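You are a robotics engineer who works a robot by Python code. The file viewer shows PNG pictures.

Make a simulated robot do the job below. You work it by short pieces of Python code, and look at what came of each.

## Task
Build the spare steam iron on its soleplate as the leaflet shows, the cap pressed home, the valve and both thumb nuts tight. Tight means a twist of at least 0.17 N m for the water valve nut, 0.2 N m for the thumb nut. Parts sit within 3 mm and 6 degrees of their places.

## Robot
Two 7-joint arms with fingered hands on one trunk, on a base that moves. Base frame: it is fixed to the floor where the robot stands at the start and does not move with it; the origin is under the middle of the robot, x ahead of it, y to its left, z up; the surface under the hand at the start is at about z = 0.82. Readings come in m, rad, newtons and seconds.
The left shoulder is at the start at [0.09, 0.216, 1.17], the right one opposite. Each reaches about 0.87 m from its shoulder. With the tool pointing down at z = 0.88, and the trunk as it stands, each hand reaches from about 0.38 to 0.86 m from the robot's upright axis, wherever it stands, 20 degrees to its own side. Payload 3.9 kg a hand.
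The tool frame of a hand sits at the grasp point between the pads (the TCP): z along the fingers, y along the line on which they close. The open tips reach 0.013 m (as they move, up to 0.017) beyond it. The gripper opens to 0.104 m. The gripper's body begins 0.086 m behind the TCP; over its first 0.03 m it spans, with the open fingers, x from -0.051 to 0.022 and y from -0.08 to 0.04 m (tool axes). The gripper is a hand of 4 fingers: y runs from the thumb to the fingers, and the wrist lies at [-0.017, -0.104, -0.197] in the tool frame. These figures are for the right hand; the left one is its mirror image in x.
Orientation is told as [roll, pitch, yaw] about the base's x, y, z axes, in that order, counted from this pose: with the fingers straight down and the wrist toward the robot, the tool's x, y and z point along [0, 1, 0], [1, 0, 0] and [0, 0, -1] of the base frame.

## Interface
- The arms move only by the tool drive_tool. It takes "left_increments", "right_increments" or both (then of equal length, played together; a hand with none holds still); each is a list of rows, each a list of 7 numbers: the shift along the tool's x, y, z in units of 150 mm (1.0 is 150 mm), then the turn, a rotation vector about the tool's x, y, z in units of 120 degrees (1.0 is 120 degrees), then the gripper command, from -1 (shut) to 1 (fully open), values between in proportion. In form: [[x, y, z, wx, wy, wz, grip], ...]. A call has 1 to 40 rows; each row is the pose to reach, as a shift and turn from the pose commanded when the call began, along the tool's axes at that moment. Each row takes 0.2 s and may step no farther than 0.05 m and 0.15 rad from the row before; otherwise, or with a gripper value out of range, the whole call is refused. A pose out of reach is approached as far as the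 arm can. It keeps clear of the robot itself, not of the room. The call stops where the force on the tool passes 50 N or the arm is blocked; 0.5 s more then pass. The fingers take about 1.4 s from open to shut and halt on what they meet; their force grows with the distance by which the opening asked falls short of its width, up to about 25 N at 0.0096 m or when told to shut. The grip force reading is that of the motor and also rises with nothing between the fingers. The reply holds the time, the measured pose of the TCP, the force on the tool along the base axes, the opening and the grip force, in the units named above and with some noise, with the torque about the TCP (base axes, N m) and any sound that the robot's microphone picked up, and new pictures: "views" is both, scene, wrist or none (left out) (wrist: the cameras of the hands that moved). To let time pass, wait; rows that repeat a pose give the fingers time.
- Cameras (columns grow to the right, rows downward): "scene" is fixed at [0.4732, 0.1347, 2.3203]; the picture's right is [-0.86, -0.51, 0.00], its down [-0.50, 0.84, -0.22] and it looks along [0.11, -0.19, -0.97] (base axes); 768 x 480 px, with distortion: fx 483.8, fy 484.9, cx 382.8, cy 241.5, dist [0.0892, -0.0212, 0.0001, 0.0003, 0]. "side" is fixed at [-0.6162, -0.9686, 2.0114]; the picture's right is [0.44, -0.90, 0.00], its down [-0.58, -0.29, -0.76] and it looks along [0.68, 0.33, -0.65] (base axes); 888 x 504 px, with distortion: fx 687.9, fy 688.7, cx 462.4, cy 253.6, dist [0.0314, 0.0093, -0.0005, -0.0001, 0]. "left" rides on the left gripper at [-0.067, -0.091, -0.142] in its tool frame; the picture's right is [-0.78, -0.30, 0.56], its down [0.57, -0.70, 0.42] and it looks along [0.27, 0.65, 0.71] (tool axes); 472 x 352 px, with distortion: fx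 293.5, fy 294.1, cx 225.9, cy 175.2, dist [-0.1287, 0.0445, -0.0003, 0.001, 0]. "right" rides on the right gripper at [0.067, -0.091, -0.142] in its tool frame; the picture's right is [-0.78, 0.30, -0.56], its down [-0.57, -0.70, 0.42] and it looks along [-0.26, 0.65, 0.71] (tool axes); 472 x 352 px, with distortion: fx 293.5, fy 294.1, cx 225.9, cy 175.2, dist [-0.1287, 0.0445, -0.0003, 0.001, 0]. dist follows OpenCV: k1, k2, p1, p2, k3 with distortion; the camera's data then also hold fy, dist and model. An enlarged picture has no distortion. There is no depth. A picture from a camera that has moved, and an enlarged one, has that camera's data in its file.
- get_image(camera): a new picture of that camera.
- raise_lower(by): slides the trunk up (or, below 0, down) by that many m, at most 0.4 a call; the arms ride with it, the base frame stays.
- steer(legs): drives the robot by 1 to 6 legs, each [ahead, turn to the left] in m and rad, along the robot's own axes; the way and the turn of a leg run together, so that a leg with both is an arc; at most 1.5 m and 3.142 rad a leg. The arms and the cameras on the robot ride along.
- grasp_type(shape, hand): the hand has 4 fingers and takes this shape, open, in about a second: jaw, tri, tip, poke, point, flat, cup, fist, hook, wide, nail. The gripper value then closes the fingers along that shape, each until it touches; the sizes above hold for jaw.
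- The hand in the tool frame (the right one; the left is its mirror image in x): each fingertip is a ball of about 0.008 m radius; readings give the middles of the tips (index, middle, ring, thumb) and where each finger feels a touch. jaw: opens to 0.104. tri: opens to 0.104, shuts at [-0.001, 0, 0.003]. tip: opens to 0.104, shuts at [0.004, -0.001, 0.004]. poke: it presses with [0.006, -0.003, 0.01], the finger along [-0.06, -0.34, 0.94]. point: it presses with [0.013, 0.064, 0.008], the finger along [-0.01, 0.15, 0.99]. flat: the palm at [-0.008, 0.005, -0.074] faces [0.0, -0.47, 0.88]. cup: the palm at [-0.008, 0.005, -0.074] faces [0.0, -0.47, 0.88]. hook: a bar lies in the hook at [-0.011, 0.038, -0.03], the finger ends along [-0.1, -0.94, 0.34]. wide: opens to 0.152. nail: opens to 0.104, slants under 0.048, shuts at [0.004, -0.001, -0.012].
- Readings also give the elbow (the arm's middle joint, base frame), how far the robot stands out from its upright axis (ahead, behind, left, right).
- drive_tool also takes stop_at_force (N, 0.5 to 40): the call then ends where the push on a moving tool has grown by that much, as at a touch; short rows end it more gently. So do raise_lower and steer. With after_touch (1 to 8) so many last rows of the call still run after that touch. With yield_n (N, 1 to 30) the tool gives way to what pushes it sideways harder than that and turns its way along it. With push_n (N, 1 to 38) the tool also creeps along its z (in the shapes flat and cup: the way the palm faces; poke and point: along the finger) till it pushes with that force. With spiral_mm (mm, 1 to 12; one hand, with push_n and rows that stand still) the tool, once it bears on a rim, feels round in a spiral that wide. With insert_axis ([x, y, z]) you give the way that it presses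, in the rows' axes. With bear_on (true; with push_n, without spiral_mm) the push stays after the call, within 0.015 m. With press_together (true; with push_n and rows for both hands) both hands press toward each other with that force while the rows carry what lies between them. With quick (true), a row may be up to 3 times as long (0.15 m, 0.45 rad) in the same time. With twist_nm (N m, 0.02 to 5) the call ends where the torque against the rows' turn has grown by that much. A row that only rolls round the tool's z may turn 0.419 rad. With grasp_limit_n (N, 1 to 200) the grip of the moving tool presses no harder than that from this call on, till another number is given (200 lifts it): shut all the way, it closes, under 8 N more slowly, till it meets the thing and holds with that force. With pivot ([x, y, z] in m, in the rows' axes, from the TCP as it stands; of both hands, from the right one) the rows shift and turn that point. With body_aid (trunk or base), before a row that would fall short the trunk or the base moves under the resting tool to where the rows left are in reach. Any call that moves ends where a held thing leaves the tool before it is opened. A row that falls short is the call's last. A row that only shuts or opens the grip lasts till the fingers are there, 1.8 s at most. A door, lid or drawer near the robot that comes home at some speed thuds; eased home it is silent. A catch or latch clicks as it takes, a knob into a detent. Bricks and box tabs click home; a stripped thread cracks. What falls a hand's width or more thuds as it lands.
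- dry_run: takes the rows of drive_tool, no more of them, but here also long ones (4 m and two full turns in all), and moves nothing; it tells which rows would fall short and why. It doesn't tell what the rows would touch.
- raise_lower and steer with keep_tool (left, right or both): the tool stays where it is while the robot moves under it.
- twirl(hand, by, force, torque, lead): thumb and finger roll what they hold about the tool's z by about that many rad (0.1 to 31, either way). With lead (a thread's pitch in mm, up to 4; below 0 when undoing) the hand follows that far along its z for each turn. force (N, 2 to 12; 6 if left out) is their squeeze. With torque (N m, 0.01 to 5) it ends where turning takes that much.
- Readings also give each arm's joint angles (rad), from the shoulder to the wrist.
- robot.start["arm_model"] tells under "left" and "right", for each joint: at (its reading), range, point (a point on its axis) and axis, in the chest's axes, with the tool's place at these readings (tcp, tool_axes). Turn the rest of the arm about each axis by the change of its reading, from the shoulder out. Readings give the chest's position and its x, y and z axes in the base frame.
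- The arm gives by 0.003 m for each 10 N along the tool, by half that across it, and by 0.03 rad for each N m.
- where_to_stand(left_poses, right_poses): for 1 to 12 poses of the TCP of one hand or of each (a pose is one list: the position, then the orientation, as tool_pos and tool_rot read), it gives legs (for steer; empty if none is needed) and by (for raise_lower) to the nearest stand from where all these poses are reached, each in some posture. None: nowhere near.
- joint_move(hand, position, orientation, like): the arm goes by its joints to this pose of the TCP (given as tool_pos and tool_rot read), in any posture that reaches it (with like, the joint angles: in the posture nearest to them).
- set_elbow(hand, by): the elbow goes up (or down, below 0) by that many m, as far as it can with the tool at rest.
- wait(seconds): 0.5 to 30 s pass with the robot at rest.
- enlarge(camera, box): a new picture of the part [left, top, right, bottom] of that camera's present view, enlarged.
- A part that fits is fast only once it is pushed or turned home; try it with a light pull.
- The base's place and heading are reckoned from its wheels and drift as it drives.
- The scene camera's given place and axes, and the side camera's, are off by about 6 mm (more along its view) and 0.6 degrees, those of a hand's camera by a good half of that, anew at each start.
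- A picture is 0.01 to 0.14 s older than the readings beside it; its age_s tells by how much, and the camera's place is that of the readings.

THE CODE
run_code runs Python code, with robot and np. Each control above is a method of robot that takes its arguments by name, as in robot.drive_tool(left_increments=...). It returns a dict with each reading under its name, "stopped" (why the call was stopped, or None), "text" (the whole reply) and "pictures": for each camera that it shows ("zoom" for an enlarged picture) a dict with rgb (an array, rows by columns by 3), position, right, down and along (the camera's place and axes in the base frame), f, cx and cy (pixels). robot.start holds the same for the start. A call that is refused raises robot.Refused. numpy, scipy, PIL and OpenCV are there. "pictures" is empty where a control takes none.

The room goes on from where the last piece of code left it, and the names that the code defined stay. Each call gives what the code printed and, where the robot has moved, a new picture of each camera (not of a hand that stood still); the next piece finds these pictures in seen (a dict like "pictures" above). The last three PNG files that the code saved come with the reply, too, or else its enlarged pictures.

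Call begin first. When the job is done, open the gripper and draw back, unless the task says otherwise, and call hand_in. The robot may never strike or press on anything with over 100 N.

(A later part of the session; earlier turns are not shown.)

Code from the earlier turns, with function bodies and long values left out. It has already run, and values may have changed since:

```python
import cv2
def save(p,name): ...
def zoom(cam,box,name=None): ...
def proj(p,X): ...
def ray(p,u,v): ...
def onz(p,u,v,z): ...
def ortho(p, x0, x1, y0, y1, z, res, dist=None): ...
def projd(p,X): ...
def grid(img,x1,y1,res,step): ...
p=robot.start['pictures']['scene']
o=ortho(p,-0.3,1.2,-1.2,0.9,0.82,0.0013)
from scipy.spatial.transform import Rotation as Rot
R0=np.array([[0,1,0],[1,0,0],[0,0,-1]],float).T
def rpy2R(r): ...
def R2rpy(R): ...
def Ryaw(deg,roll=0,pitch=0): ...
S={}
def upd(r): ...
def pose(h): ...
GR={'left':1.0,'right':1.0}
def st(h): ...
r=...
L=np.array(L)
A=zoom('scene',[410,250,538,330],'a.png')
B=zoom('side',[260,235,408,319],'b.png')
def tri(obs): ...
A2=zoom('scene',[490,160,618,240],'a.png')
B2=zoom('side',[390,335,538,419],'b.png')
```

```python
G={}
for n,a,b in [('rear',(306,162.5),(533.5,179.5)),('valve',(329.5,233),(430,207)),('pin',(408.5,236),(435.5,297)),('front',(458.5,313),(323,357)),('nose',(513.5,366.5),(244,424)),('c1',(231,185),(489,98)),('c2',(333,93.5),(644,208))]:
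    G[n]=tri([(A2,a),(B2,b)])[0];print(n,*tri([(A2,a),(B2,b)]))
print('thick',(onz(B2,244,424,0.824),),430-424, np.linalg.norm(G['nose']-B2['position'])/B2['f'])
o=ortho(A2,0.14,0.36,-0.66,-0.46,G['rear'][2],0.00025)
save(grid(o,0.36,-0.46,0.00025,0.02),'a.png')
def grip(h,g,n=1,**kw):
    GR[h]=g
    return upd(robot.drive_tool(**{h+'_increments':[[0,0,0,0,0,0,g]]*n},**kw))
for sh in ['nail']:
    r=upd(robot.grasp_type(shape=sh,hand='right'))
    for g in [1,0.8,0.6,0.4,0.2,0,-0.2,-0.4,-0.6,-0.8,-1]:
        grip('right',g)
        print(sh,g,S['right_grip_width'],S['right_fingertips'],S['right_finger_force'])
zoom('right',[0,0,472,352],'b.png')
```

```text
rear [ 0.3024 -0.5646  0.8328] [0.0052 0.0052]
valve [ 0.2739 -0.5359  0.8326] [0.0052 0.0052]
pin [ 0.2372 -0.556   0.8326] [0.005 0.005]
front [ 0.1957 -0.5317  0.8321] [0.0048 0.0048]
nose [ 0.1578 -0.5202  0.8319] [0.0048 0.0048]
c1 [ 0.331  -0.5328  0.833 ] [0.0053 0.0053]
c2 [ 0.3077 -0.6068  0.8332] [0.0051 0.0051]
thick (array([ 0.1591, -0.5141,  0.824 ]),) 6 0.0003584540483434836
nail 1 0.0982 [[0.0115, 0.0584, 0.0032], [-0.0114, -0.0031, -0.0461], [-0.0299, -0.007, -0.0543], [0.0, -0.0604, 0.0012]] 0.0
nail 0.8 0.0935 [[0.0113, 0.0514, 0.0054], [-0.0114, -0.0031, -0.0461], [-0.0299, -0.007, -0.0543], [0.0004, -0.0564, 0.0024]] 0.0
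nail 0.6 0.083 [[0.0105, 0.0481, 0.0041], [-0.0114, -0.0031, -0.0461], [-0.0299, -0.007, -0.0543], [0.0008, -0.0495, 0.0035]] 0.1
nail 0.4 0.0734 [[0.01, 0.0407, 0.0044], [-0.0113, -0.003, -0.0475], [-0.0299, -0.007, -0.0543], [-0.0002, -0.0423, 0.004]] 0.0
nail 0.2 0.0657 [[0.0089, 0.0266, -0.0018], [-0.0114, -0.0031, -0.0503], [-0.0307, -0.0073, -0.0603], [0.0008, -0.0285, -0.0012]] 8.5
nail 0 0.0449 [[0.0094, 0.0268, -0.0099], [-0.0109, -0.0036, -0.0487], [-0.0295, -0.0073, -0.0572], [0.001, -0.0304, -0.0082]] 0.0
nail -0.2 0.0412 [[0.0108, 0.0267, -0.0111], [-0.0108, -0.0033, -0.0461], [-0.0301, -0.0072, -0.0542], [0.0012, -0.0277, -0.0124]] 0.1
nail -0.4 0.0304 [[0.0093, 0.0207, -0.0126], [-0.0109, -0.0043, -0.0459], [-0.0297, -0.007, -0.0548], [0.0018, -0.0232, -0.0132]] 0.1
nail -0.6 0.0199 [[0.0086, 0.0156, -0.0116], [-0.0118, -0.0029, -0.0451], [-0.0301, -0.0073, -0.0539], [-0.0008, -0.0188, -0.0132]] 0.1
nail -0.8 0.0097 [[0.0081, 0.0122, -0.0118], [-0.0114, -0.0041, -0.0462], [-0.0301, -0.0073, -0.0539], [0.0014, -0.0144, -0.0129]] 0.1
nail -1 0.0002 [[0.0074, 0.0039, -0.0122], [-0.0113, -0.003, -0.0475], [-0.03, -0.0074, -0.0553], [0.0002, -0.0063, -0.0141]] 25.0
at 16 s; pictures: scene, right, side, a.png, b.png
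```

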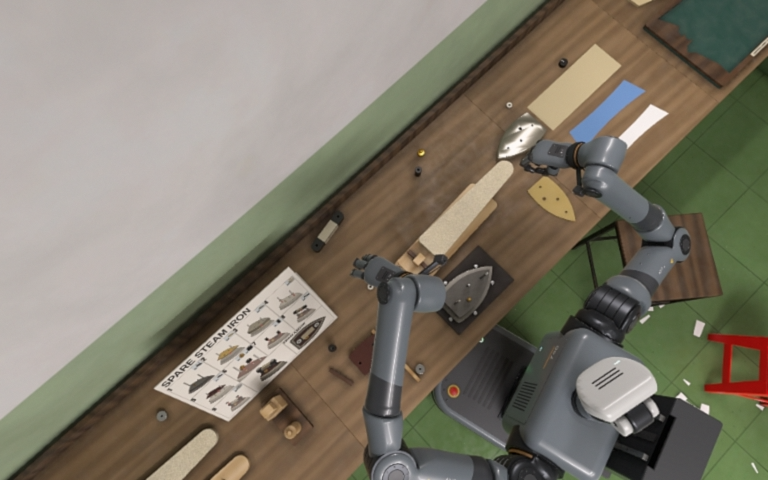

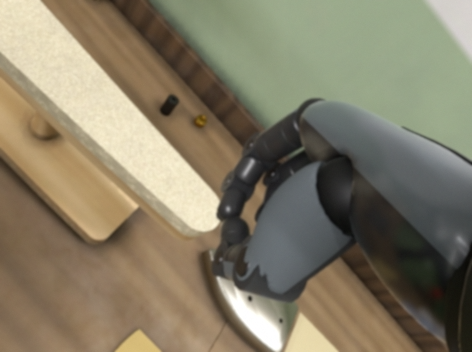

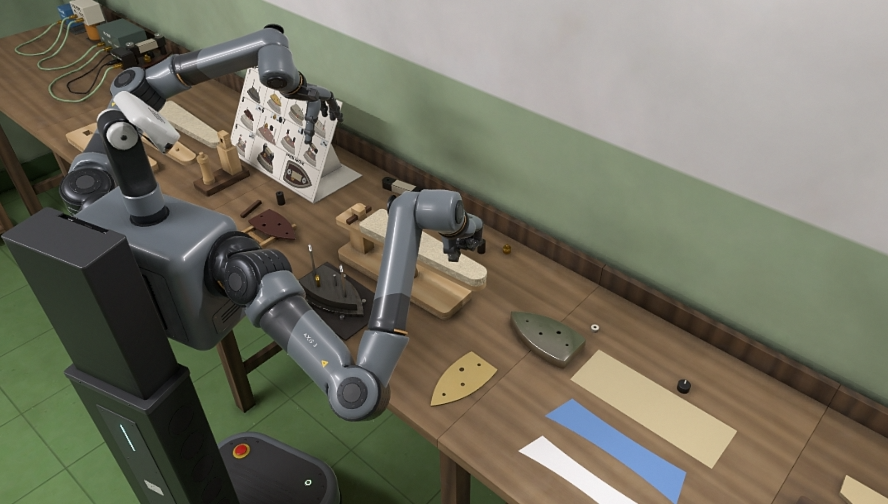

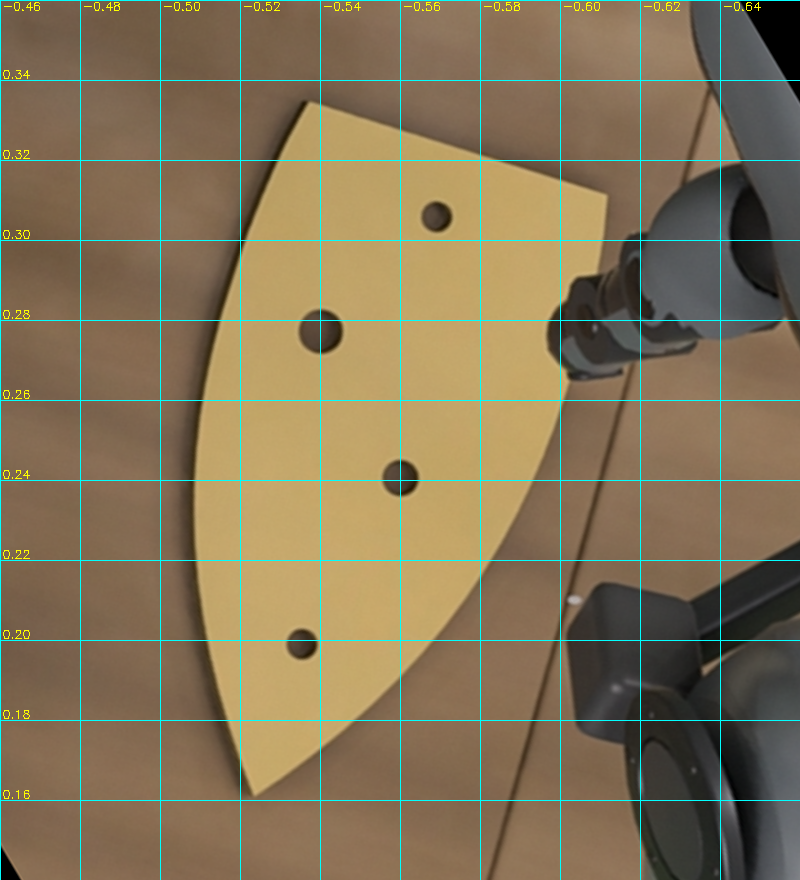

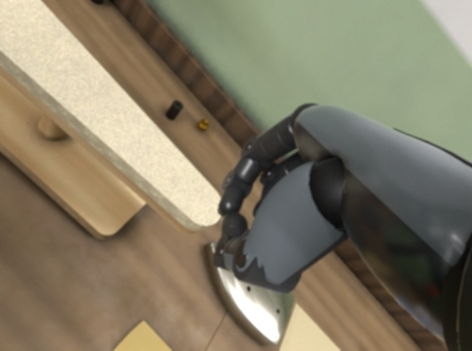

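```python
def rows_to(h,way,g=None,step=0.04,astep=0.12,start=None):
    p0,Rm=pose(h) if start is None else start
    g=GR[h] if g is None else g
    rows=[];pp,Rp=p0,Rm
    for p,R in way:
        p=np.asarray(p,float); R=Rp if R is None else R
        rv=Rot.from_matrix(Rp.T@R).as_rotvec()
        n=int(max(1,np.ceil(np.linalg.norm(p-pp)/step),np.ceil(np.linalg.norm(rv)/astep)))
        for i in range(1,n+1):
            t=i/n; pi=pp+(p-pp)*t; Ri=Rp@Rot.from_rotvec(rv*t).as_matrix()
            rows.append(list(Rm.T@(pi-p0)/0.15)+list(Rot.from_matrix(Rm.T@Ri).as_rotvec()/np.radians(120))+[g])
        pp,Rp=p,R
    return [[float(x) for x in r] for r in rows]
def dry(h,way,**k):
    rows=rows_to(h,way,**k)
    if len(rows)>40: rows=rows_to(h,way,step=0.2,astep=0.5)
    r=robot.dry_run(**{h+'_increments':rows}); return r['text']
def move(h,p,R=None,g=None,step=0.04,astep=0.12,via=(),hold=0,**kw):
    rows=rows_to(h,list(via)+[(p,R)],g,step,astep)
    rows+= [rows[-1]]*hold
    assert len(rows)<=40,len(rows)
    if g is not None: GR[h]=g
    r=upd(robot.drive_tool(**{h+'_increments':rows},**kw))
    if r['stopped']: print('STOPPED',r['stopped'])
    return r
def err(h,p,R):
    p0,Rm=pose(h)
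    return np.asarray(p)-p0, Rot.from_matrix(R@Rm.T).as_rotvec()
def goto(h,p,R=None,tol=0.0003,n=2,**kw):
    if R is None: R=pose(h)[1]
    r=move(h,p,R,**kw)
    for i in range(n):
        e,a=err(h,p,R)
        if r['stopped'] or (np.linalg.norm(e)<tol and np.linalg.norm(a)<0.003): break
        if np.linalg.norm(e)>0.01 or np.linalg.norm(a)>0.05: print('FAR OFF',e,a);break
        r=move(h,p,R)
    return r
def rel(h,d,**kw):
    p,R=pose(h); return move(h,p+np.array(d,float),R,**kw)
upd(robot.grasp_type(shape='tri',hand='right'));GR['right']=1
print(dry('right',[([0.26,-0.55,1.0],Ryaw(-107)),([0.26,-0.55,0.83],None)]))
print(dry('right',[([0.345,-0.14,1.05],Ryaw(-15.5)),([0.345,-0.14,0.87],None)]))
print(dry('left',[([0.345,-0.14,1.05],Ryaw(-15.5)),([0.345,-0.14,0.87],None)]))
print(dry('left',[([0.45,0.35,1.12],Ryaw(0))]))
print(robot.where_to_stand(right_poses=[[0.26,-0.55,0.83,0,0,np.radians(-107)],[0.345,-0.14,0.87,0,0,np.radians(-15.5)],[0.345,-0.14,1.0,0,0,np.radians(-15.5)]]))
```

```text
right hand would fall short: row 8, 9, 10, 11, 12 (row 8: joint 4, 6 at its end (1 is at the shoulder); short by 0.005 m and 0.052 rad; another posture of the arm reaches the last pose; with body_aid the robot looks for a place from which the rows are in reach)
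right fingertips at the last pose, as now bent (base frame): [[0.254, -0.608, 0.827], [0.231, -0.603, 0.826], [0.233, -0.533, 0.884], [0.277, -0.491, 0.829]]
right hand would fall short: row 2, 3, 4, 5, 6, 7, 8, 9, 10, 11, 12, 13, 14 (row 2: joint 4 at its end (1 is at the shoulder); short by 0.016 m and 0.017 rad; another posture of the arm reaches the last pose; with body_aid the robot looks for a place from which the rows are in reach)
right fingertips at the last pose, as now bent (base frame): [[0.403, -0.142, 0.867], [0.399, -0.165, 0.866], [0.329, -0.166, 0.924], [0.286, -0.123, 0.869]]
every row is in reach
left fingertips at the last pose, as now bent (base frame): [[0.399, -0.167, 0.868], [0.406, -0.145, 0.867], [0.412, -0.122, 0.871], [0.287, -0.123, 0.87]]
every row is in reach
left fingertips at the last pose, as now bent (base frame): [[0.509, 0.339, 1.118], [0.51, 0.362, 1.117], [0.51, 0.386, 1.121], [0.39, 0.351, 1.12]]
{'stopped': None, 'text': 'legs: []\nby: -0.1', 'legs': [], 'by': -0.1, 'pictures': {}}
at 20 s; pictures: scene, right, side
```

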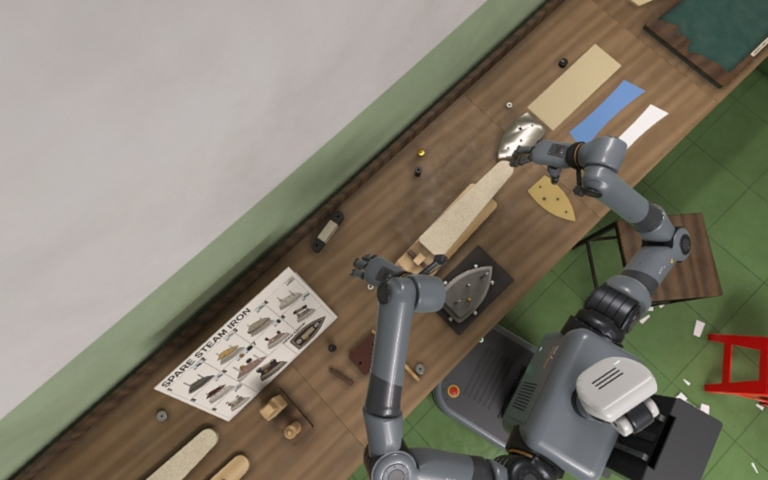

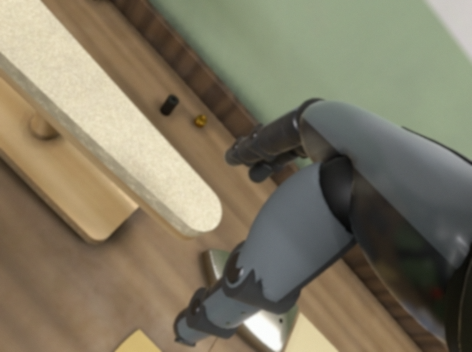

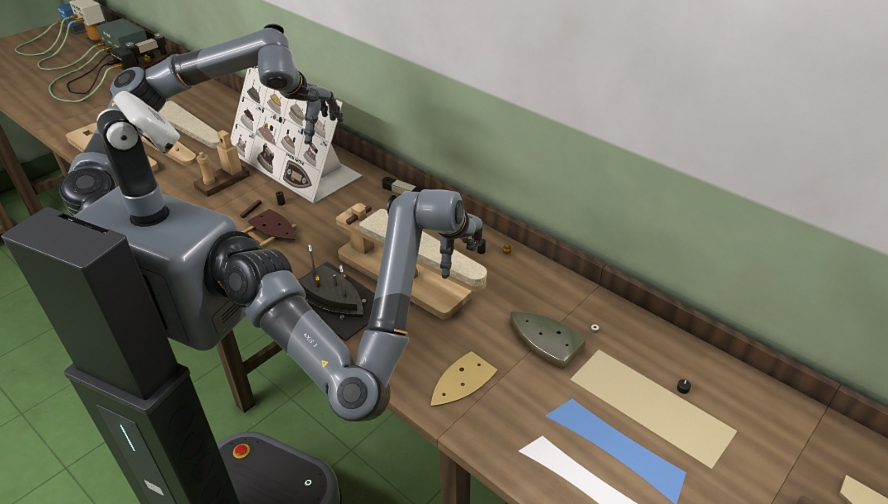

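```python
p=seen['scene']
o=ortho(p,-1.2,0.8,-1.6,0.6,0.0,0.0025); o2=ortho(p,-1.2,0.8,-1.6,0.6,0.45,0.0025)
save(np.hstack([grid(o,0.8,0.6,0.0025,0.2),grid(o2,0.8,0.6,0.0025,0.2)]),'a.png')
AM=robot.start['arm_model']
def fk(h,q,chest=None,full=False):
    m=AM[h]; T=np.eye(4); pts=[];axs=[]
    for i in range(7):
        a=np.array(m['axis'][i]);a=a/np.linalg.norm(a);c=np.array(m['point'][i])
        pts.append(T[:3,:3]@c+T[:3,3]);axs.append(T[:3,:3]@a)
        R=Rot.from_rotvec(a*(q[i]-m['at'][i])).as_matrix()
        Ti=np.eye(4);Ti[:3,:3]=R;Ti[:3,3]=c-R@c
        T=T@Ti
    p=T[:3,:3]@np.array(m['tcp'])+T[:3,3]; R=T[:3,:3]@np.array(m['tool_axes']).T
    cp,cR=chest if chest is not None else (np.array(S['chest position']),np.array(S['chest axes']).T)
    p=cR@p+cp;R=cR@R;pts=np.array(pts)@cR.T+cp;axs=np.array(axs)@cR.T
    return (p,R,pts,axs) if full else (p,R)
def ik(h,p,R,q0,chest=None,it=80,center=0.05):
    rg=np.array(AM[h]['range']);q=np.array(q0,float);mid=rg.mean(1);hw=(rg[:,1]-rg[:,0])/2
    for k in range(it):
        pc,Rc,pts,axs=fk(h,q,chest,True)
        e=np.r_[p-pc,0.3*Rot.from_matrix(R@Rc.T).as_rotvec()]
        J=np.vstack([np.cross(axs,pc-pts).T,0.3*axs.T])
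        Jp=J.T@np.linalg.inv(J@J.T+1e-4*np.eye(6))
        dq=Jp@e
        if k<it-10: dq+=(np.eye(7)-Jp@J)@(-center*4*((q-mid)/hw)**3)
        q=np.clip(q+dq*min(1,0.3/np.abs(dq).max()),rg[:,0],rg[:,1])
    pc,Rc=fk(h,q,chest)
    e=np.linalg.norm(np.r_[p-pc,0.3*Rot.from_matrix(R@Rc.T).as_rotvec()])
    return q,e,np.minimum(q-rg[:,0],rg[:,1]-q).min()
def chest_at(x,y,th,z=1.147): return np.array([x,y,z]),Rot.from_euler('z',th).as_matrix()
print(fk('right',S['right_joint angles']))
qr=S['right_joint angles']
for bx in [0,-0.08,-0.12,-0.16,-0.2]:
  for z in [1.147,1.25]:
    c=chest_at(bx,0,0,z);out=[]
    for P,yaw in [([0.345,-0.14,0.87],-15.5),([0.345,-0.14,1.02],-15.5),([0.26,-0.55,0.83],-107),([0.26,-0.55,1.0],-107)]:
        q,e,m=ik('right',np.array(P),Ryaw(yaw),qr,c);out.append((round(e,3),round(m,2)))
    print(bx,z,out)
```

```text
(array([ 0.3624, -0.4862,  1.0649]), array([[ 0.0003,  1.    , -0.001 ],
       [ 1.    , -0.0003, -0.0006],
       [-0.0006, -0.001 , -1.    ]]))
0 1.147 [(np.float64(0.016), np.float64(0.0)), (np.float64(0.241), np.float64(0.0)), (np.float64(0.0), np.float64(0.28)), (np.float64(0.006), np.float64(0.0))]
0 1.25 [(np.float64(0.0), np.float64(0.14)), (np.float64(0.029), np.float64(0.0)), (np.float64(0.0), np.float64(0.37)), (np.float64(0.036), np.float64(0.0))]
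-0.08 1.147 [(np.float64(0.0), np.float64(0.06)), (np.float64(0.055), np.float64(0.0)), (np.float64(0.0), np.float64(0.17)), (np.float64(0.004), np.float64(0.0))]
-0.08 1.25 [(np.float64(0.0), np.float64(0.3)), (np.float64(0.036), np.float64(0.0)), (np.float64(0.0), np.float64(0.41)), (np.float64(0.0), np.float64(0.09))]
-0.12 1.147 [(np.float64(0.0), np.float64(0.11)), (np.float64(0.0), np.float64(0.04)), (np.float64(0.0), np.float64(0.01)), (np.float64(0.0), np.float64(0.02))]
-0.12 1.25 [(np.float64(0.0), np.float64(0.39)), (np.float64(0.0), np.float64(0.01)), (np.float64(0.0), np.float64(0.4)), (np.float64(0.0), np.float64(0.24))]
-0.16 1.147 [(np.float64(0.0), np.float64(0.22)), (np.float64(0.0), np.float64(0.02)), (np.float64(0.0), np.float64(0.32)), (np.float64(0.0), np.float64(0.16))]
-0.16 1.25 [(np.float64(0.0), np.float64(0.48)), (np.float64(0.0), np.float64(0.14)), (np.float64(0.0), np.float64(0.38)), (np.float64(0.0), np.float64(0.39))]
-0.2 1.147 [(np.float64(0.0), np.float64(0.35)), (np.float64(0.011), np.float64(0.0)), (np.float64(0.0), np.float64(0.32)), (np.float64(0.0), np.float64(0.32))]
-0.2 1.25 [(np.float64(0.0), np.float64(0.56)), (np.float64(0.0), np.float64(0.28)), (np.float64(0.0), np.float64(0.35)), (np.float64(0.0), np.float64(0.32))]
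at 20 s; pictures: a.png
```

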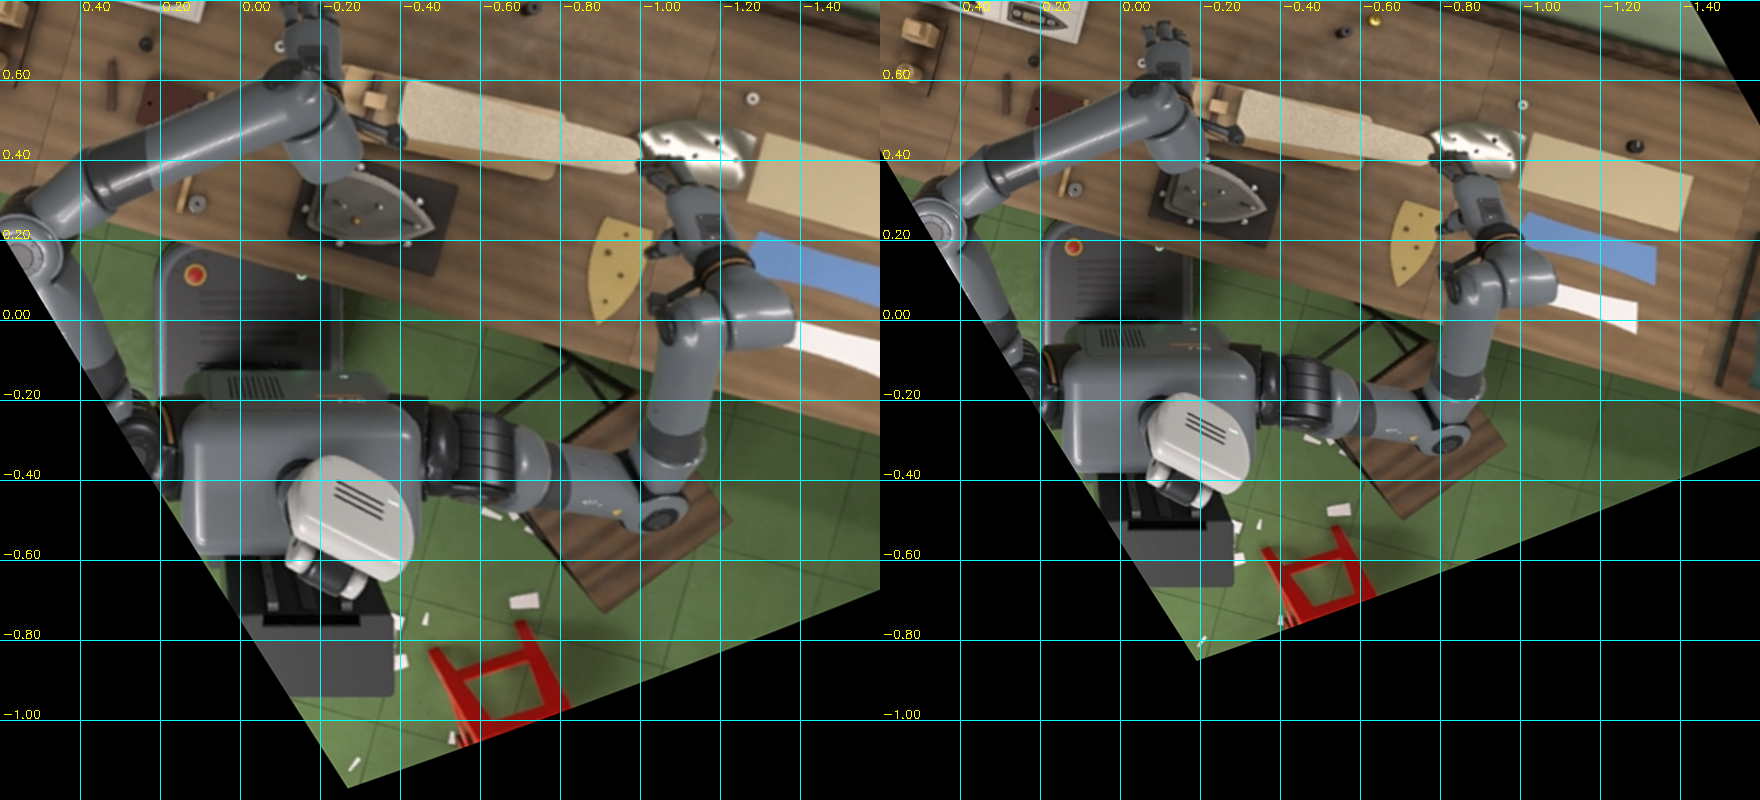

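```python
move('left',[0.48,0.25,1.12],Ryaw(0));st('left')
r=upd(robot.raise_lower(by=0.08));print(r['stopped'])
r=upd(robot.steer(legs=[[-0.15,0],[0,-0.26]]));print(r['text'])
```

```text
left pos [0.4785 0.2528 1.121 ] rpy [ 0.   -0.06 -0.06] F [0.6, -0.2, -0.2] T [-0.01, 0.0, 0.01] w 0.1036 gf 0.0 stop None
None
time: 29.7
left_tool_pos: [0.3802, 0.1235, 1.2001]
left_tool_rot: [0.0, 0.001, -0.258]
left_ft_force: [-0.2, 0.0, -0.4]
left_torque: [0.02, 0.03, 0.02]
left_grip_width: 0.1036
left_finger_force: 0.0
left_shape: jaw
left_fingertips: [[-0.0125, 0.0585, 0.0027], [0.0109, 0.0603, 0.0034], [0.035, 0.0608, -0.0003], [-0.0008, -0.0606, 0.0009]]
left_joint angles: [1.325, 1.864, -0.904, 2.077, -1.48, 1.246, -2.492]
left_elbow: [0.0948, 0.4455, 1.34]
right_tool_pos: [0.0826, -0.564, 1.1442]
right_tool_rot: [0.002, 0.0, -0.256]
right_ft_force: [0.5, 0.0, 0.0]
right_torque: [-0.02, -0.03, -0.03]
right_grip_width: 0.0955
right_finger_force: 0.0
right_shape: tri
right_fingertips: [[0.0125, 0.0571, 0.0032], [-0.0117, 0.0597, 0.0035], [-0.0306, -0.0066, -0.054], [-0.0005, -0.0595, 0.0017]]
right_joint angles: [-0.511, 1.063, 1.052, 2.325, 1.443, -1.588, 0.204]
right_elbow: [-0.286, -0.4613, 1.1281]
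trunk travel left (down, up): [-0.68, 0.26]
robot x, y, heading: [-0.1418, -0.0011, -0.252]
stands out: [0.556, 0.235, 0.567, 0.546]
chest position: [-0.1449, -0.0014, 1.227]
chest axes: [[0.9672, -0.2539, -0.0004], [0.2539, 0.9672, 0.0002], [0.0004, -0.0003, 1.0]]
at 30 s; pictures: scene, right, left, side
```

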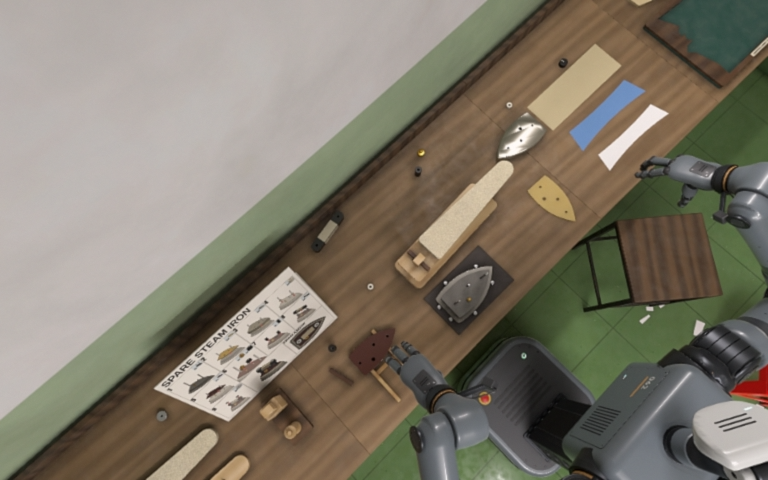

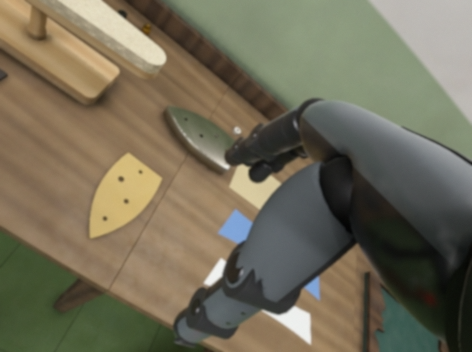

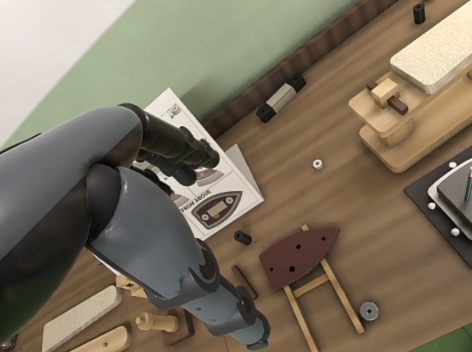

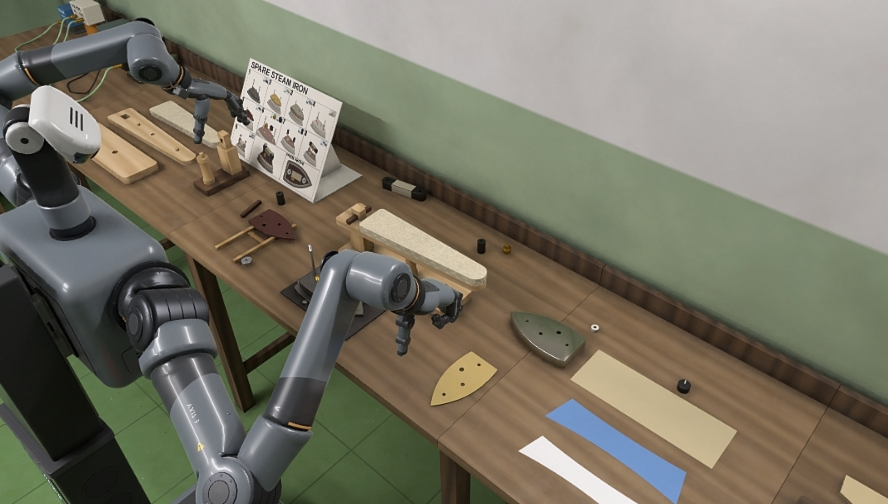

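```python
import pickle
CAMN={}
for h in ['left','right']:
    p=robot.get_image(camera=h)['pictures'][h]
    upd(robot.wait(seconds=0.5))
    p0,Rt=pose(h)
    Rc=np.array([p['right'],p['down'],p['along']]).T
    CAMN[h]=(Rt.T@(p['position']-p0),Rt.T@Rc); print(h,CAMN[h])
DELTA={k:np.zeros(6) for k in ['left','right','scene','side']}
INTR={k:{kk:vv for kk,vv in seen[k].items() if kk in('f','fy','cx','cy','dist')} for k in DELTA}
SIZE={k:seen[k]['rgb'].shape[1::-1] for k in DELTA}
FIX={k:{kk:vv for kk,vv in seen[k].items() if kk in('position','right','down','along')} for k in ['scene','side']}
def corr(p,d=None):
    d=DELTA[p['cam']] if d is None else d
    n=p['nom']; Rc=np.array([n['right'],n['down'],n['along']]).T
    U,_,Vt=np.linalg.svd(Rc);Rc=U@Vt
    q=dict(p); q['position']=n['position']+Rc@d[:3]
    R2=Rc@Rot.from_rotvec(d[3:]).as_matrix()
    q['right'],q['down'],q['along']=R2.T
    return q
def zoom(cam,box,name=None):
    p=dict(robot.enlarge(camera=cam,box=[float(b) for b in box])['pictures']['zoom'])
    p['cam']=cam;p['nom']={k:np.array(p[k]) for k in('position','right','down','along')}
    p['tools']={h:pose(h) for h in('left','right')}
    if name: save(p,name)
    return corr(p)
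def camnow(cam,tool=None):
    if cam in FIX: n=FIX[cam]
    else:
        p0,Rt=pose(cam) if tool is None else tool; c,Rc=CAMN[cam]; R=Rt@Rc
        n=dict(position=p0+Rt@c,right=R[:,0],down=R[:,1],along=R[:,2])
    return corr(dict(INTR[cam],cam=cam,nom=n))
def shot(cam,X,rad,name=None):
    c=camnow(cam);uv=projd(c,X);W,H=SIZE[cam]
    hh=max(rad*c['f']/((np.asarray(X)-c['position'])@c['along']),H/12);hh=min(hh,H/2);hw=hh*W/H
    u=np.clip(uv[0],hw,W-hw);v=np.clip(uv[1],hh,H-hh)
    return zoom(cam,[round(u-hw),round(v-hh),round(u+hw),round(v+hh)],name)
def viewpose(h,X,R,d,uv):
    c,Rc=CAMN[h];I=INTR[h]
    v=np.array([(uv[0]-I['cx'])/I['f'],(uv[1]-I['cy'])/I['f'],1]);v/=np.linalg.norm(v)
    return np.asarray(X)-d*(R@Rc@v)-R@c
def sheet(ims,name,cols=3):
    ims=[i['rgb'] if isinstance(i,dict) else i for i in ims]
    H=max(i.shape[0] for i in ims);W=max(i.shape[1] for i in ims)
    rows=(len(ims)+cols-1)//cols;o=np.zeros((rows*H,cols*W,3),np.uint8)
    for k,i in enumerate(ims): o[k//cols*H:k//cols*H+i.shape[0],k%cols*W:k%cols*W+i.shape[1]]=i
    save(o,name)
GC=np.array([0.25,-0.548,0.825])
plan=[]
for yaw,roll,pitch,d,uv in [(0,0,0,0.36,(110,200)),(-15,0,15,0.34,(100,250)),(-40,0,0,0.33,(130,170)),(-60,-15,0,0.36,(100,240)),(-75,0,0,0.40,(130,130)),(-105,0,0,0.32,(110,220))]:
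    R=Ryaw(yaw,roll,pitch);P=viewpose('right',GC,R,d,uv)
    q,e,m=ik('right',P,R,S['right_joint angles'])
    print(yaw,P,round(e,4),round(m,2),q.round(2),fk('right',q,full=True)[2][3]);plan.append((P,R))
```

```text
left (array([-0.0676, -0.089 , -0.141 ]), array([[-0.7769,  0.5711,  0.2651],
       [-0.2942, -0.7016,  0.6491],
       [ 0.5567,  0.4263,  0.713 ]]))
right (array([ 0.0689, -0.0926, -0.1423]), array([[-0.7752, -0.5722, -0.268 ],
       [ 0.2947, -0.7025,  0.6477],
       [-0.5589,  0.4231,  0.7132]]))
0 [ 0.185  -0.6135  1.0064] 0.0 0.57 [-0.28  1.15  0.46  1.94  1.36 -1.22 -0.17] [-0.2318 -0.4876  1.1226]
-15 [ 0.2729 -0.5998  1.0023] 0.0 0.8 [ 0.51  1.54 -0.54  1.71  1.45 -1.15  0.33] [-0.124  -0.5268  1.2315]
-40 [ 0.1421 -0.5455  0.9613] 0.0 0.16 [-0.47  0.87  0.31  2.36  0.55 -1.35  0.74] [-0.2791 -0.4259  1.0613]
-60 [ 0.2402 -0.5234  1.0279] 0.0 0.19 [-0.71  2.37  0.42  2.13  1.25 -1.17  1.75] [-0.0852 -0.4611  1.3964]
-75 [ 0.1165 -0.4227  0.9952] 0.0647 0.0 [-0.26  0.96 -0.14  2.51  0.25 -2.01  1.65] [-0.2285 -0.4528  1.0598]
-105 [ 0.2059 -0.5026  0.977 ] 0.0 0.19 [ 0.78  1.56 -1.03  2.24  1.05 -1.81  2.48] [-0.1031 -0.5262  1.2457]
at 36 s; pictures: scene, side
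```

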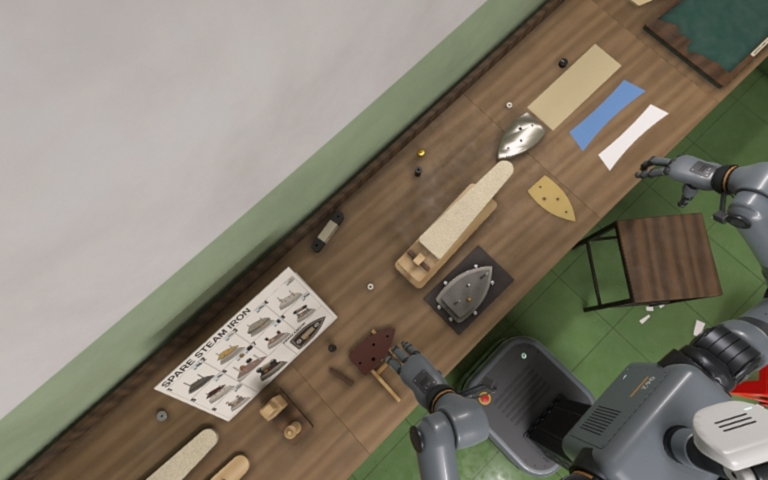

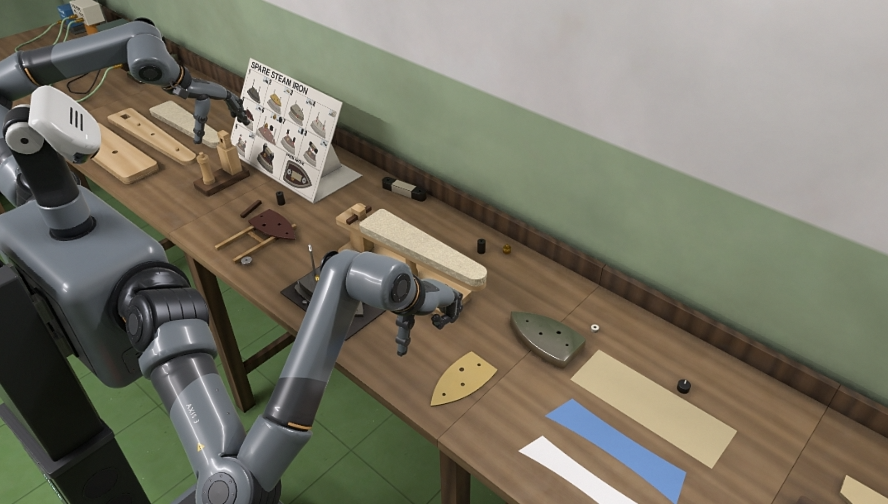

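```python
for h in ['left','right']:
    p=robot.start['pictures'][h];p0=np.array(robot.start[h+'_tool_pos']);Rt=rpy2R(robot.start[h+'_tool_rot'])
    print(h,Rt.T@(p['position']-p0),Rt.T@p['along'])
def camchk(p):
    p0,Rt=p['tools'][p['cam']];return Rt.T@(p['nom']['position']-p0),Rt.T@p['nom']['along']
CR=[]
for i in [0,1,2,3,5]:
    P,R=plan[i]
    t=dry('right',[(P,R)])
    if not t.startswith('every'): print(i,t);continue
    move('right',P,R,hold=2);upd(robot.wait(seconds=0.5));st('right')
    p=shot('right',GC,0.10);CR.append(p);print(camchk(p),S['right_joint angles'],S['chest position'])
sheet(CR,'a.png')
```

```text
left [-0.0667 -0.0898 -0.1421] [0.2653 0.6467 0.715 ]
right [ 0.0693 -0.0907 -0.1416] [-0.2649  0.6473  0.7147]
right pos [ 0.1852 -0.6146  1.0046] rpy [-0.17  0.    0.  ] F [-0.4, 0.0, -1.2] T [0.0, 0.01, 0.0] w 0.0955 gf 0.2 stop None
(array([ 0.0691, -0.092 , -0.1408]), array([-0.2646,  0.6475,  0.7147])) [-0.29, 1.166, 0.452, 1.937, 1.365, -1.201, -0.171] [-0.1453, -0.001, 1.227]
right pos [ 0.2708 -0.5988  1.004 ] rpy [  0.11  15.36 -14.9 ] F [-0.2, -0.2, -0.7] T [0.01, -0.02, 0.0] w 0.0955 gf 0.1 stop None
(array([ 0.0679, -0.0911, -0.1433]), array([-0.264 ,  0.6518,  0.7111])) [0.342, 1.292, -0.183, 1.693, 1.237, -1.381, 0.276] [-0.1452, -0.0011, 1.227]
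right pos [ 0.1425 -0.5444  0.9615] rpy [  0.17  -0.34 -39.94] F [0.4, 0.5, -0.2] T [-0.03, -0.01, 0.01] w 0.0955 gf 0.1 stop None
(array([ 0.0677, -0.0905, -0.1424]), array([-0.2654,  0.6468,  0.715 ])) [-0.599, 1.089, 0.318, 2.354, 0.618, -1.192, 0.911] [-0.1452, -0.001, 1.227]
right pos [ 0.2427 -0.5256  1.0263] rpy [-15.18  -0.06 -60.22] F [0.1, 0.2, -0.1] T [0.0, -0.02, 0.0] w 0.0955 gf 0.0 stop None
(array([ 0.0689, -0.0929, -0.1423]), array([-0.2656,  0.6484,  0.7135])) [0.38, 1.272, -0.417, 2.135, 0.649, -1.861, 1.34] [-0.1453, -0.001, 1.227]
right pos [ 0.2022 -0.5005  0.979 ] rpy [   0.      0.   -105.14] F [0.0, -0.1, 0.1] T [0.03, -0.01, 0.04] w 0.0955 gf 0.1 stop None
(array([ 0.0674, -0.0914, -0.1437]), array([-0.266 ,  0.648 ,  0.7136])) [0.459, 1.408, -0.661, 2.218, 0.916, -1.958, 2.388] [-0.1459, -0.0013, 1.2302]
at 58 s; pictures: scene, right, side, a.png
```

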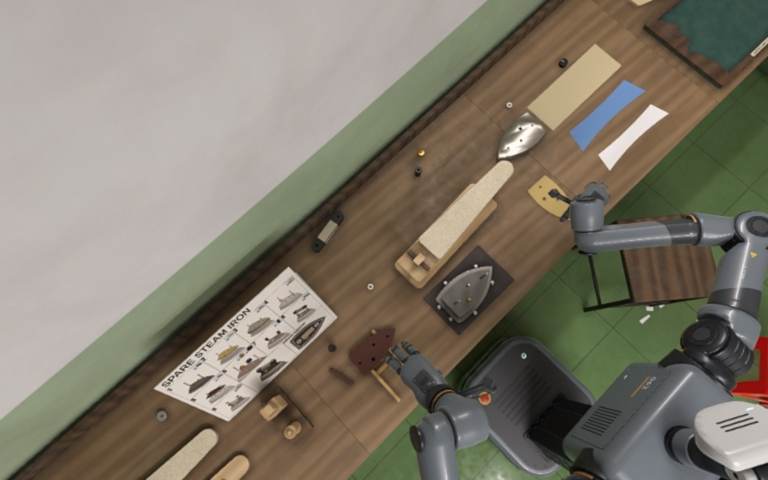

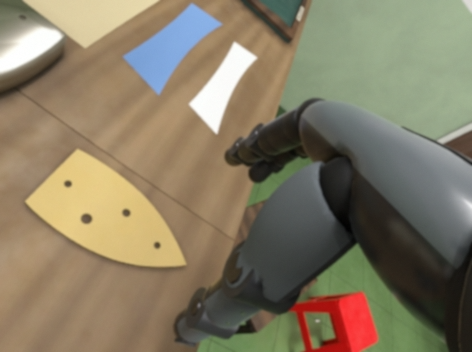

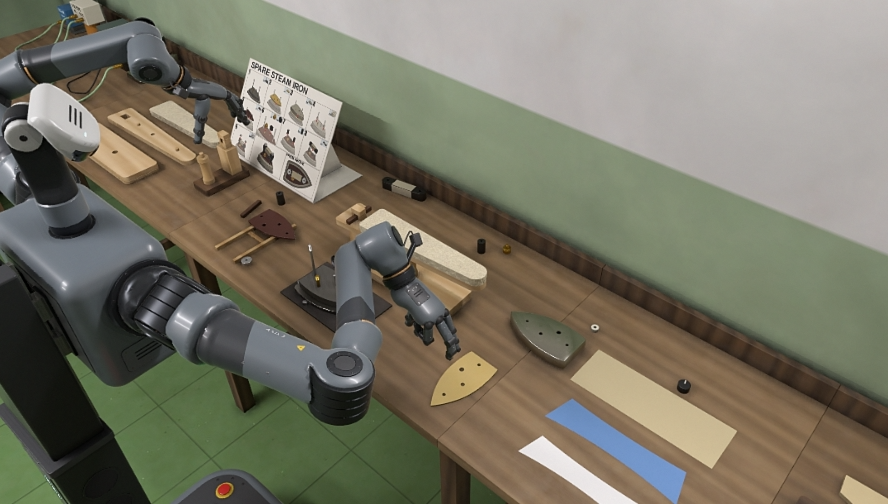

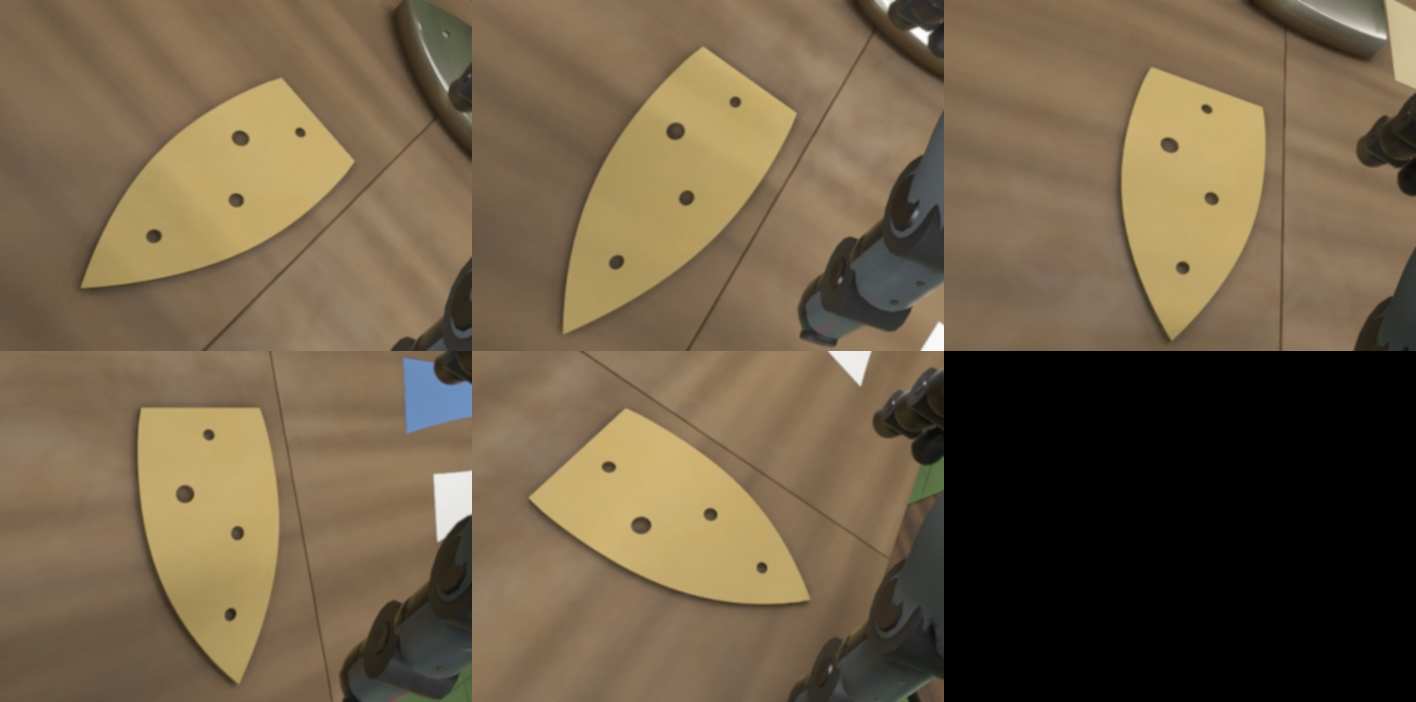

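```python
from scipy.optimize import least_squares
from scipy import ndimage as ndi
def blob(p,uv,rad,dark=True,ch=None):
    im=p['rgb'].astype(np.float32); g=im.mean(2) if ch is None else ch(im)
    uv=np.array(uv,float)
    for it in range(2):
        yy,xx=np.mgrid[:g.shape[0],:g.shape[1]];rr=np.hypot(xx-uv[0],yy-uv[1])
        ring=np.median(g[(rr>rad)&(rr<rad*1.25)]);inn=np.median(g[rr<max(1.5,rad*0.25)])
        w=np.clip(((g-ring)/(inn-ring)-0.2)/0.6,0,1)*(rr<rad)
        lab,n=ndi.label(w>0);k=lab[int(round(uv[1])),int(round(uv[0]))];w=w*(lab==k)
        uv=np.array([(w*xx).sum(),(w*yy).sum()])/w.sum()
    return uv
init=[[(300,132),(240,138),(236,200),(153,236)],[(263,102),(204,131),(214,198),(144,262)],[(263,108),(225,145),(267,198),(239,267)],[(208,83),(185,143),(237,182),(230,263)],[(137,115),(169,174),(238,163),(290,216)]]
OBS=[[blob(p,uv,14) for uv in I] for p,I in zip(CR,init)]
X0=np.array([G[k] for k in('rear','valve','pin','front')])
def fromtool(p):
    q=dict(p);p0,Rt=p['tools'][p['cam']];c,Rc=CAMN[p['cam']];R=Rt@Rc
    q['nom']=dict(position=p0+Rt@c,right=R[:,0],down=R[:,1],along=R[:,2]);return q
for mode in ['cam','tool']:
    PP=CR if mode=='cam' else [fromtool(p) for p in CR]
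    def res(x):
        d=x[:6];X=x[6:].reshape(-1,3);o=[]
        for p,ob in zip(PP,OBS):
            q=corr(p,d);o+=list(((proj(q,X)-np.array(ob))*0.35/q['f']*1000).ravel())
        return np.r_[o,d[:3]/0.004*0.1,d[3:]/0.006*0.1]
    s=least_squares(res,np.r_[np.zeros(6),X0.ravel()],x_scale=0.001)
    print(mode,'rms mm',np.sqrt(np.mean(s.fun[:-6]**2)),s.x[:6]);print(s.x[6:].reshape(-1,3))
    print(s.fun[:-6].reshape(5,-1).round(2))
```

```text
cam rms mm 0.2709202023291416 [-0.0057  0.0098  0.0046  0.0109  0.006   0.0062]
[[ 0.2971 -0.5663  0.8181]
 [ 0.2685 -0.5375  0.8179]
 [ 0.232  -0.5574  0.8178]
 [ 0.1907 -0.5331  0.8175]]
[[ 0.37 -0.64  0.08 -0.62  0.12 -0.47 -0.14 -0.38]
 [ 0.09  0.31  0.22  0.21  0.21  0.21  0.26  0.14]
 [-0.16  0.5  -0.12  0.48 -0.08  0.36 -0.01  0.24]
 [-0.22  0.07 -0.22  0.1  -0.09  0.16 -0.05  0.25]
 [ 0.01 -0.19  0.03 -0.32 -0.09 -0.15 -0.2  -0.3 ]]
tool rms mm 0.49679591451480376 [ 0.0052 -0.0029 -0.0022 -0.0041 -0.0069 -0.008 ]
[[ 0.2988 -0.5666  0.8283]
 [ 0.27   -0.5378  0.8286]
 [ 0.2335 -0.5581  0.8288]
 [ 0.1918 -0.5338  0.8292]]
[[-0.49 -0.41 -0.63 -0.45 -0.76 -0.24 -0.9  -0.18]
 [ 0.25 -0.27  0.32 -0.44  0.22 -0.52  0.27 -0.78]
 [ 0.66  0.37  0.72  0.41  0.57  0.3   0.61  0.25]
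 [ 0.32  0.74  0.37  0.83  0.4   0.53  0.47  0.5 ]
 [-0.66 -0.05 -0.71 -0.09 -0.52 -0.21 -0.41 -0.2 ]]
at 58 s; pictures: none, as the robot has not moved
```

```python
XG=np.array([[ 0.2971,-0.5663,0.8181],[ 0.2685,-0.5375,0.8179],[ 0.232,-0.5574,0.8178],[ 0.1907,-0.5331,0.8175]])
d0=np.array([-0.0057,0.0098,0.0046,0.0109,0.006,0.0062])
cum=np.zeros(3);P0,Rt=pose('right');first=None
for dd in [(0,0,0),(0.001,0,0),(0.001,0,0),(0.002,0,0),(0,0.002,0),(0,0.005,0),(-0.004,-0.007,0),(0.02,0,0),(-0.02,0,0),(0,0,0)]:
    dt=Rt.T@np.array(dd)/0.15
    upd(robot.drive_tool(right_increments=[[float(x) for x in dt]+[0,0,0,1]]*3));cum+=dd
    p=shot('right',GC,0.08);q=corr(p,d0)
    uv=proj(q,XG);ob=np.array([blob(p,u,17) for u in uv])
    W=np.array([onz(q,*u,0.818) for u in ob])-XG
    if first is None:first=p['nom']['position']
    print(cum*1000,'tool',(pose('right')[0]-P0)*1000,S['right_tool_rot'],'cam',(p['nom']['position']-first)*1000,'seen err',W.mean(0)[:2]*1000, S['right_joint angles'])
```

```text
[0. 0. 0.] tool [0. 0. 0.] [0.0, 0.0, -1.835] cam [0. 0. 0.] seen err [0.0015 0.3549] [0.459, 1.408, -0.661, 2.218, 0.916, -1.958, 2.388]
[1. 0. 0.] tool [ 2.7 -0.8 -0.2] [0.001, 0.0, -1.835] cam [ 2.3  0.2 -1.7] seen err [1.0025 1.4906] [0.496, 1.429, -0.7, 2.217, 0.937, -1.941, 2.398]
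[2. 0. 0.] tool [ 3.6 -1.9 -1.2] [-0.001, 0.0, -1.836] cam [ 3.1 -0.1 -1.5] seen err [0.1062 1.3164] [0.522, 1.443, -0.719, 2.217, 0.955, -1.936, 2.402]
[4. 0. 0.] tool [ 5.3 -2.2 -0.5] [-0.001, 0.002, -1.836] cam [ 6.3 -0.4 -2.2] seen err [2.4174 1.6108] [0.525, 1.436, -0.723, 2.21, 0.951, -1.937, 2.4]
[4. 2. 0.] tool [ 5.8  0.5 -0.2] [-0.001, 0.0, -1.836] cam [ 4.5  1.4 -0.2] seen err [0.0826 1.6845] [0.546, 1.445, -0.752, 2.215, 0.96, -1.927, 2.414]
[4. 7. 0.] tool [6.5 5.3 0.5] [-0.001, 0.0, -1.836] cam [ 5.   7.  -0.5] seen err [0.4821 0.6787] [0.552, 1.433, -0.756, 2.224, 0.96, -1.943, 2.428]
[0. 0. 0.] tool [ 2.1 -0.4 -0.4] [-0.001, 0.003, -1.835] cam [ 1.8 -1.2 -1.6] seen err [1.5915 0.2956] [0.534, 1.459, -0.745, 2.224, 0.963, -1.918, 2.414]
[20.  0.  0.] tool [22.1 -1.  -1. ] [0.001, -0.001, -1.837] cam [22.  -0.1 -2. ] seen err [1.7088 0.8463] [0.59, 1.384, -0.775, 2.15, 0.935, -1.948, 2.388]
[0. 0. 0.] tool [ 3.3 -1.  -2.3] [-0.001, -0.001, -1.837] cam [ 1.9 -0.6 -1.5] seen err [0.5524 0.2543] [0.62, 1.506, -0.836, 2.234, 1.009, -1.883, 2.44]
[0. 0. 0.] tool [ 2.9 -0.8 -1.9] [0.001, -0.001, -1.837] cam [ 2.  -0.6 -1.5] seen err [0.2731 0.1531] [0.62, 1.504, -0.836, 2.234, 1.009, -1.883, 2.44]
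at 79 s; pictures: scene, side, 096_zoom.png, 098_zoom.png, 100_zoom.png
```

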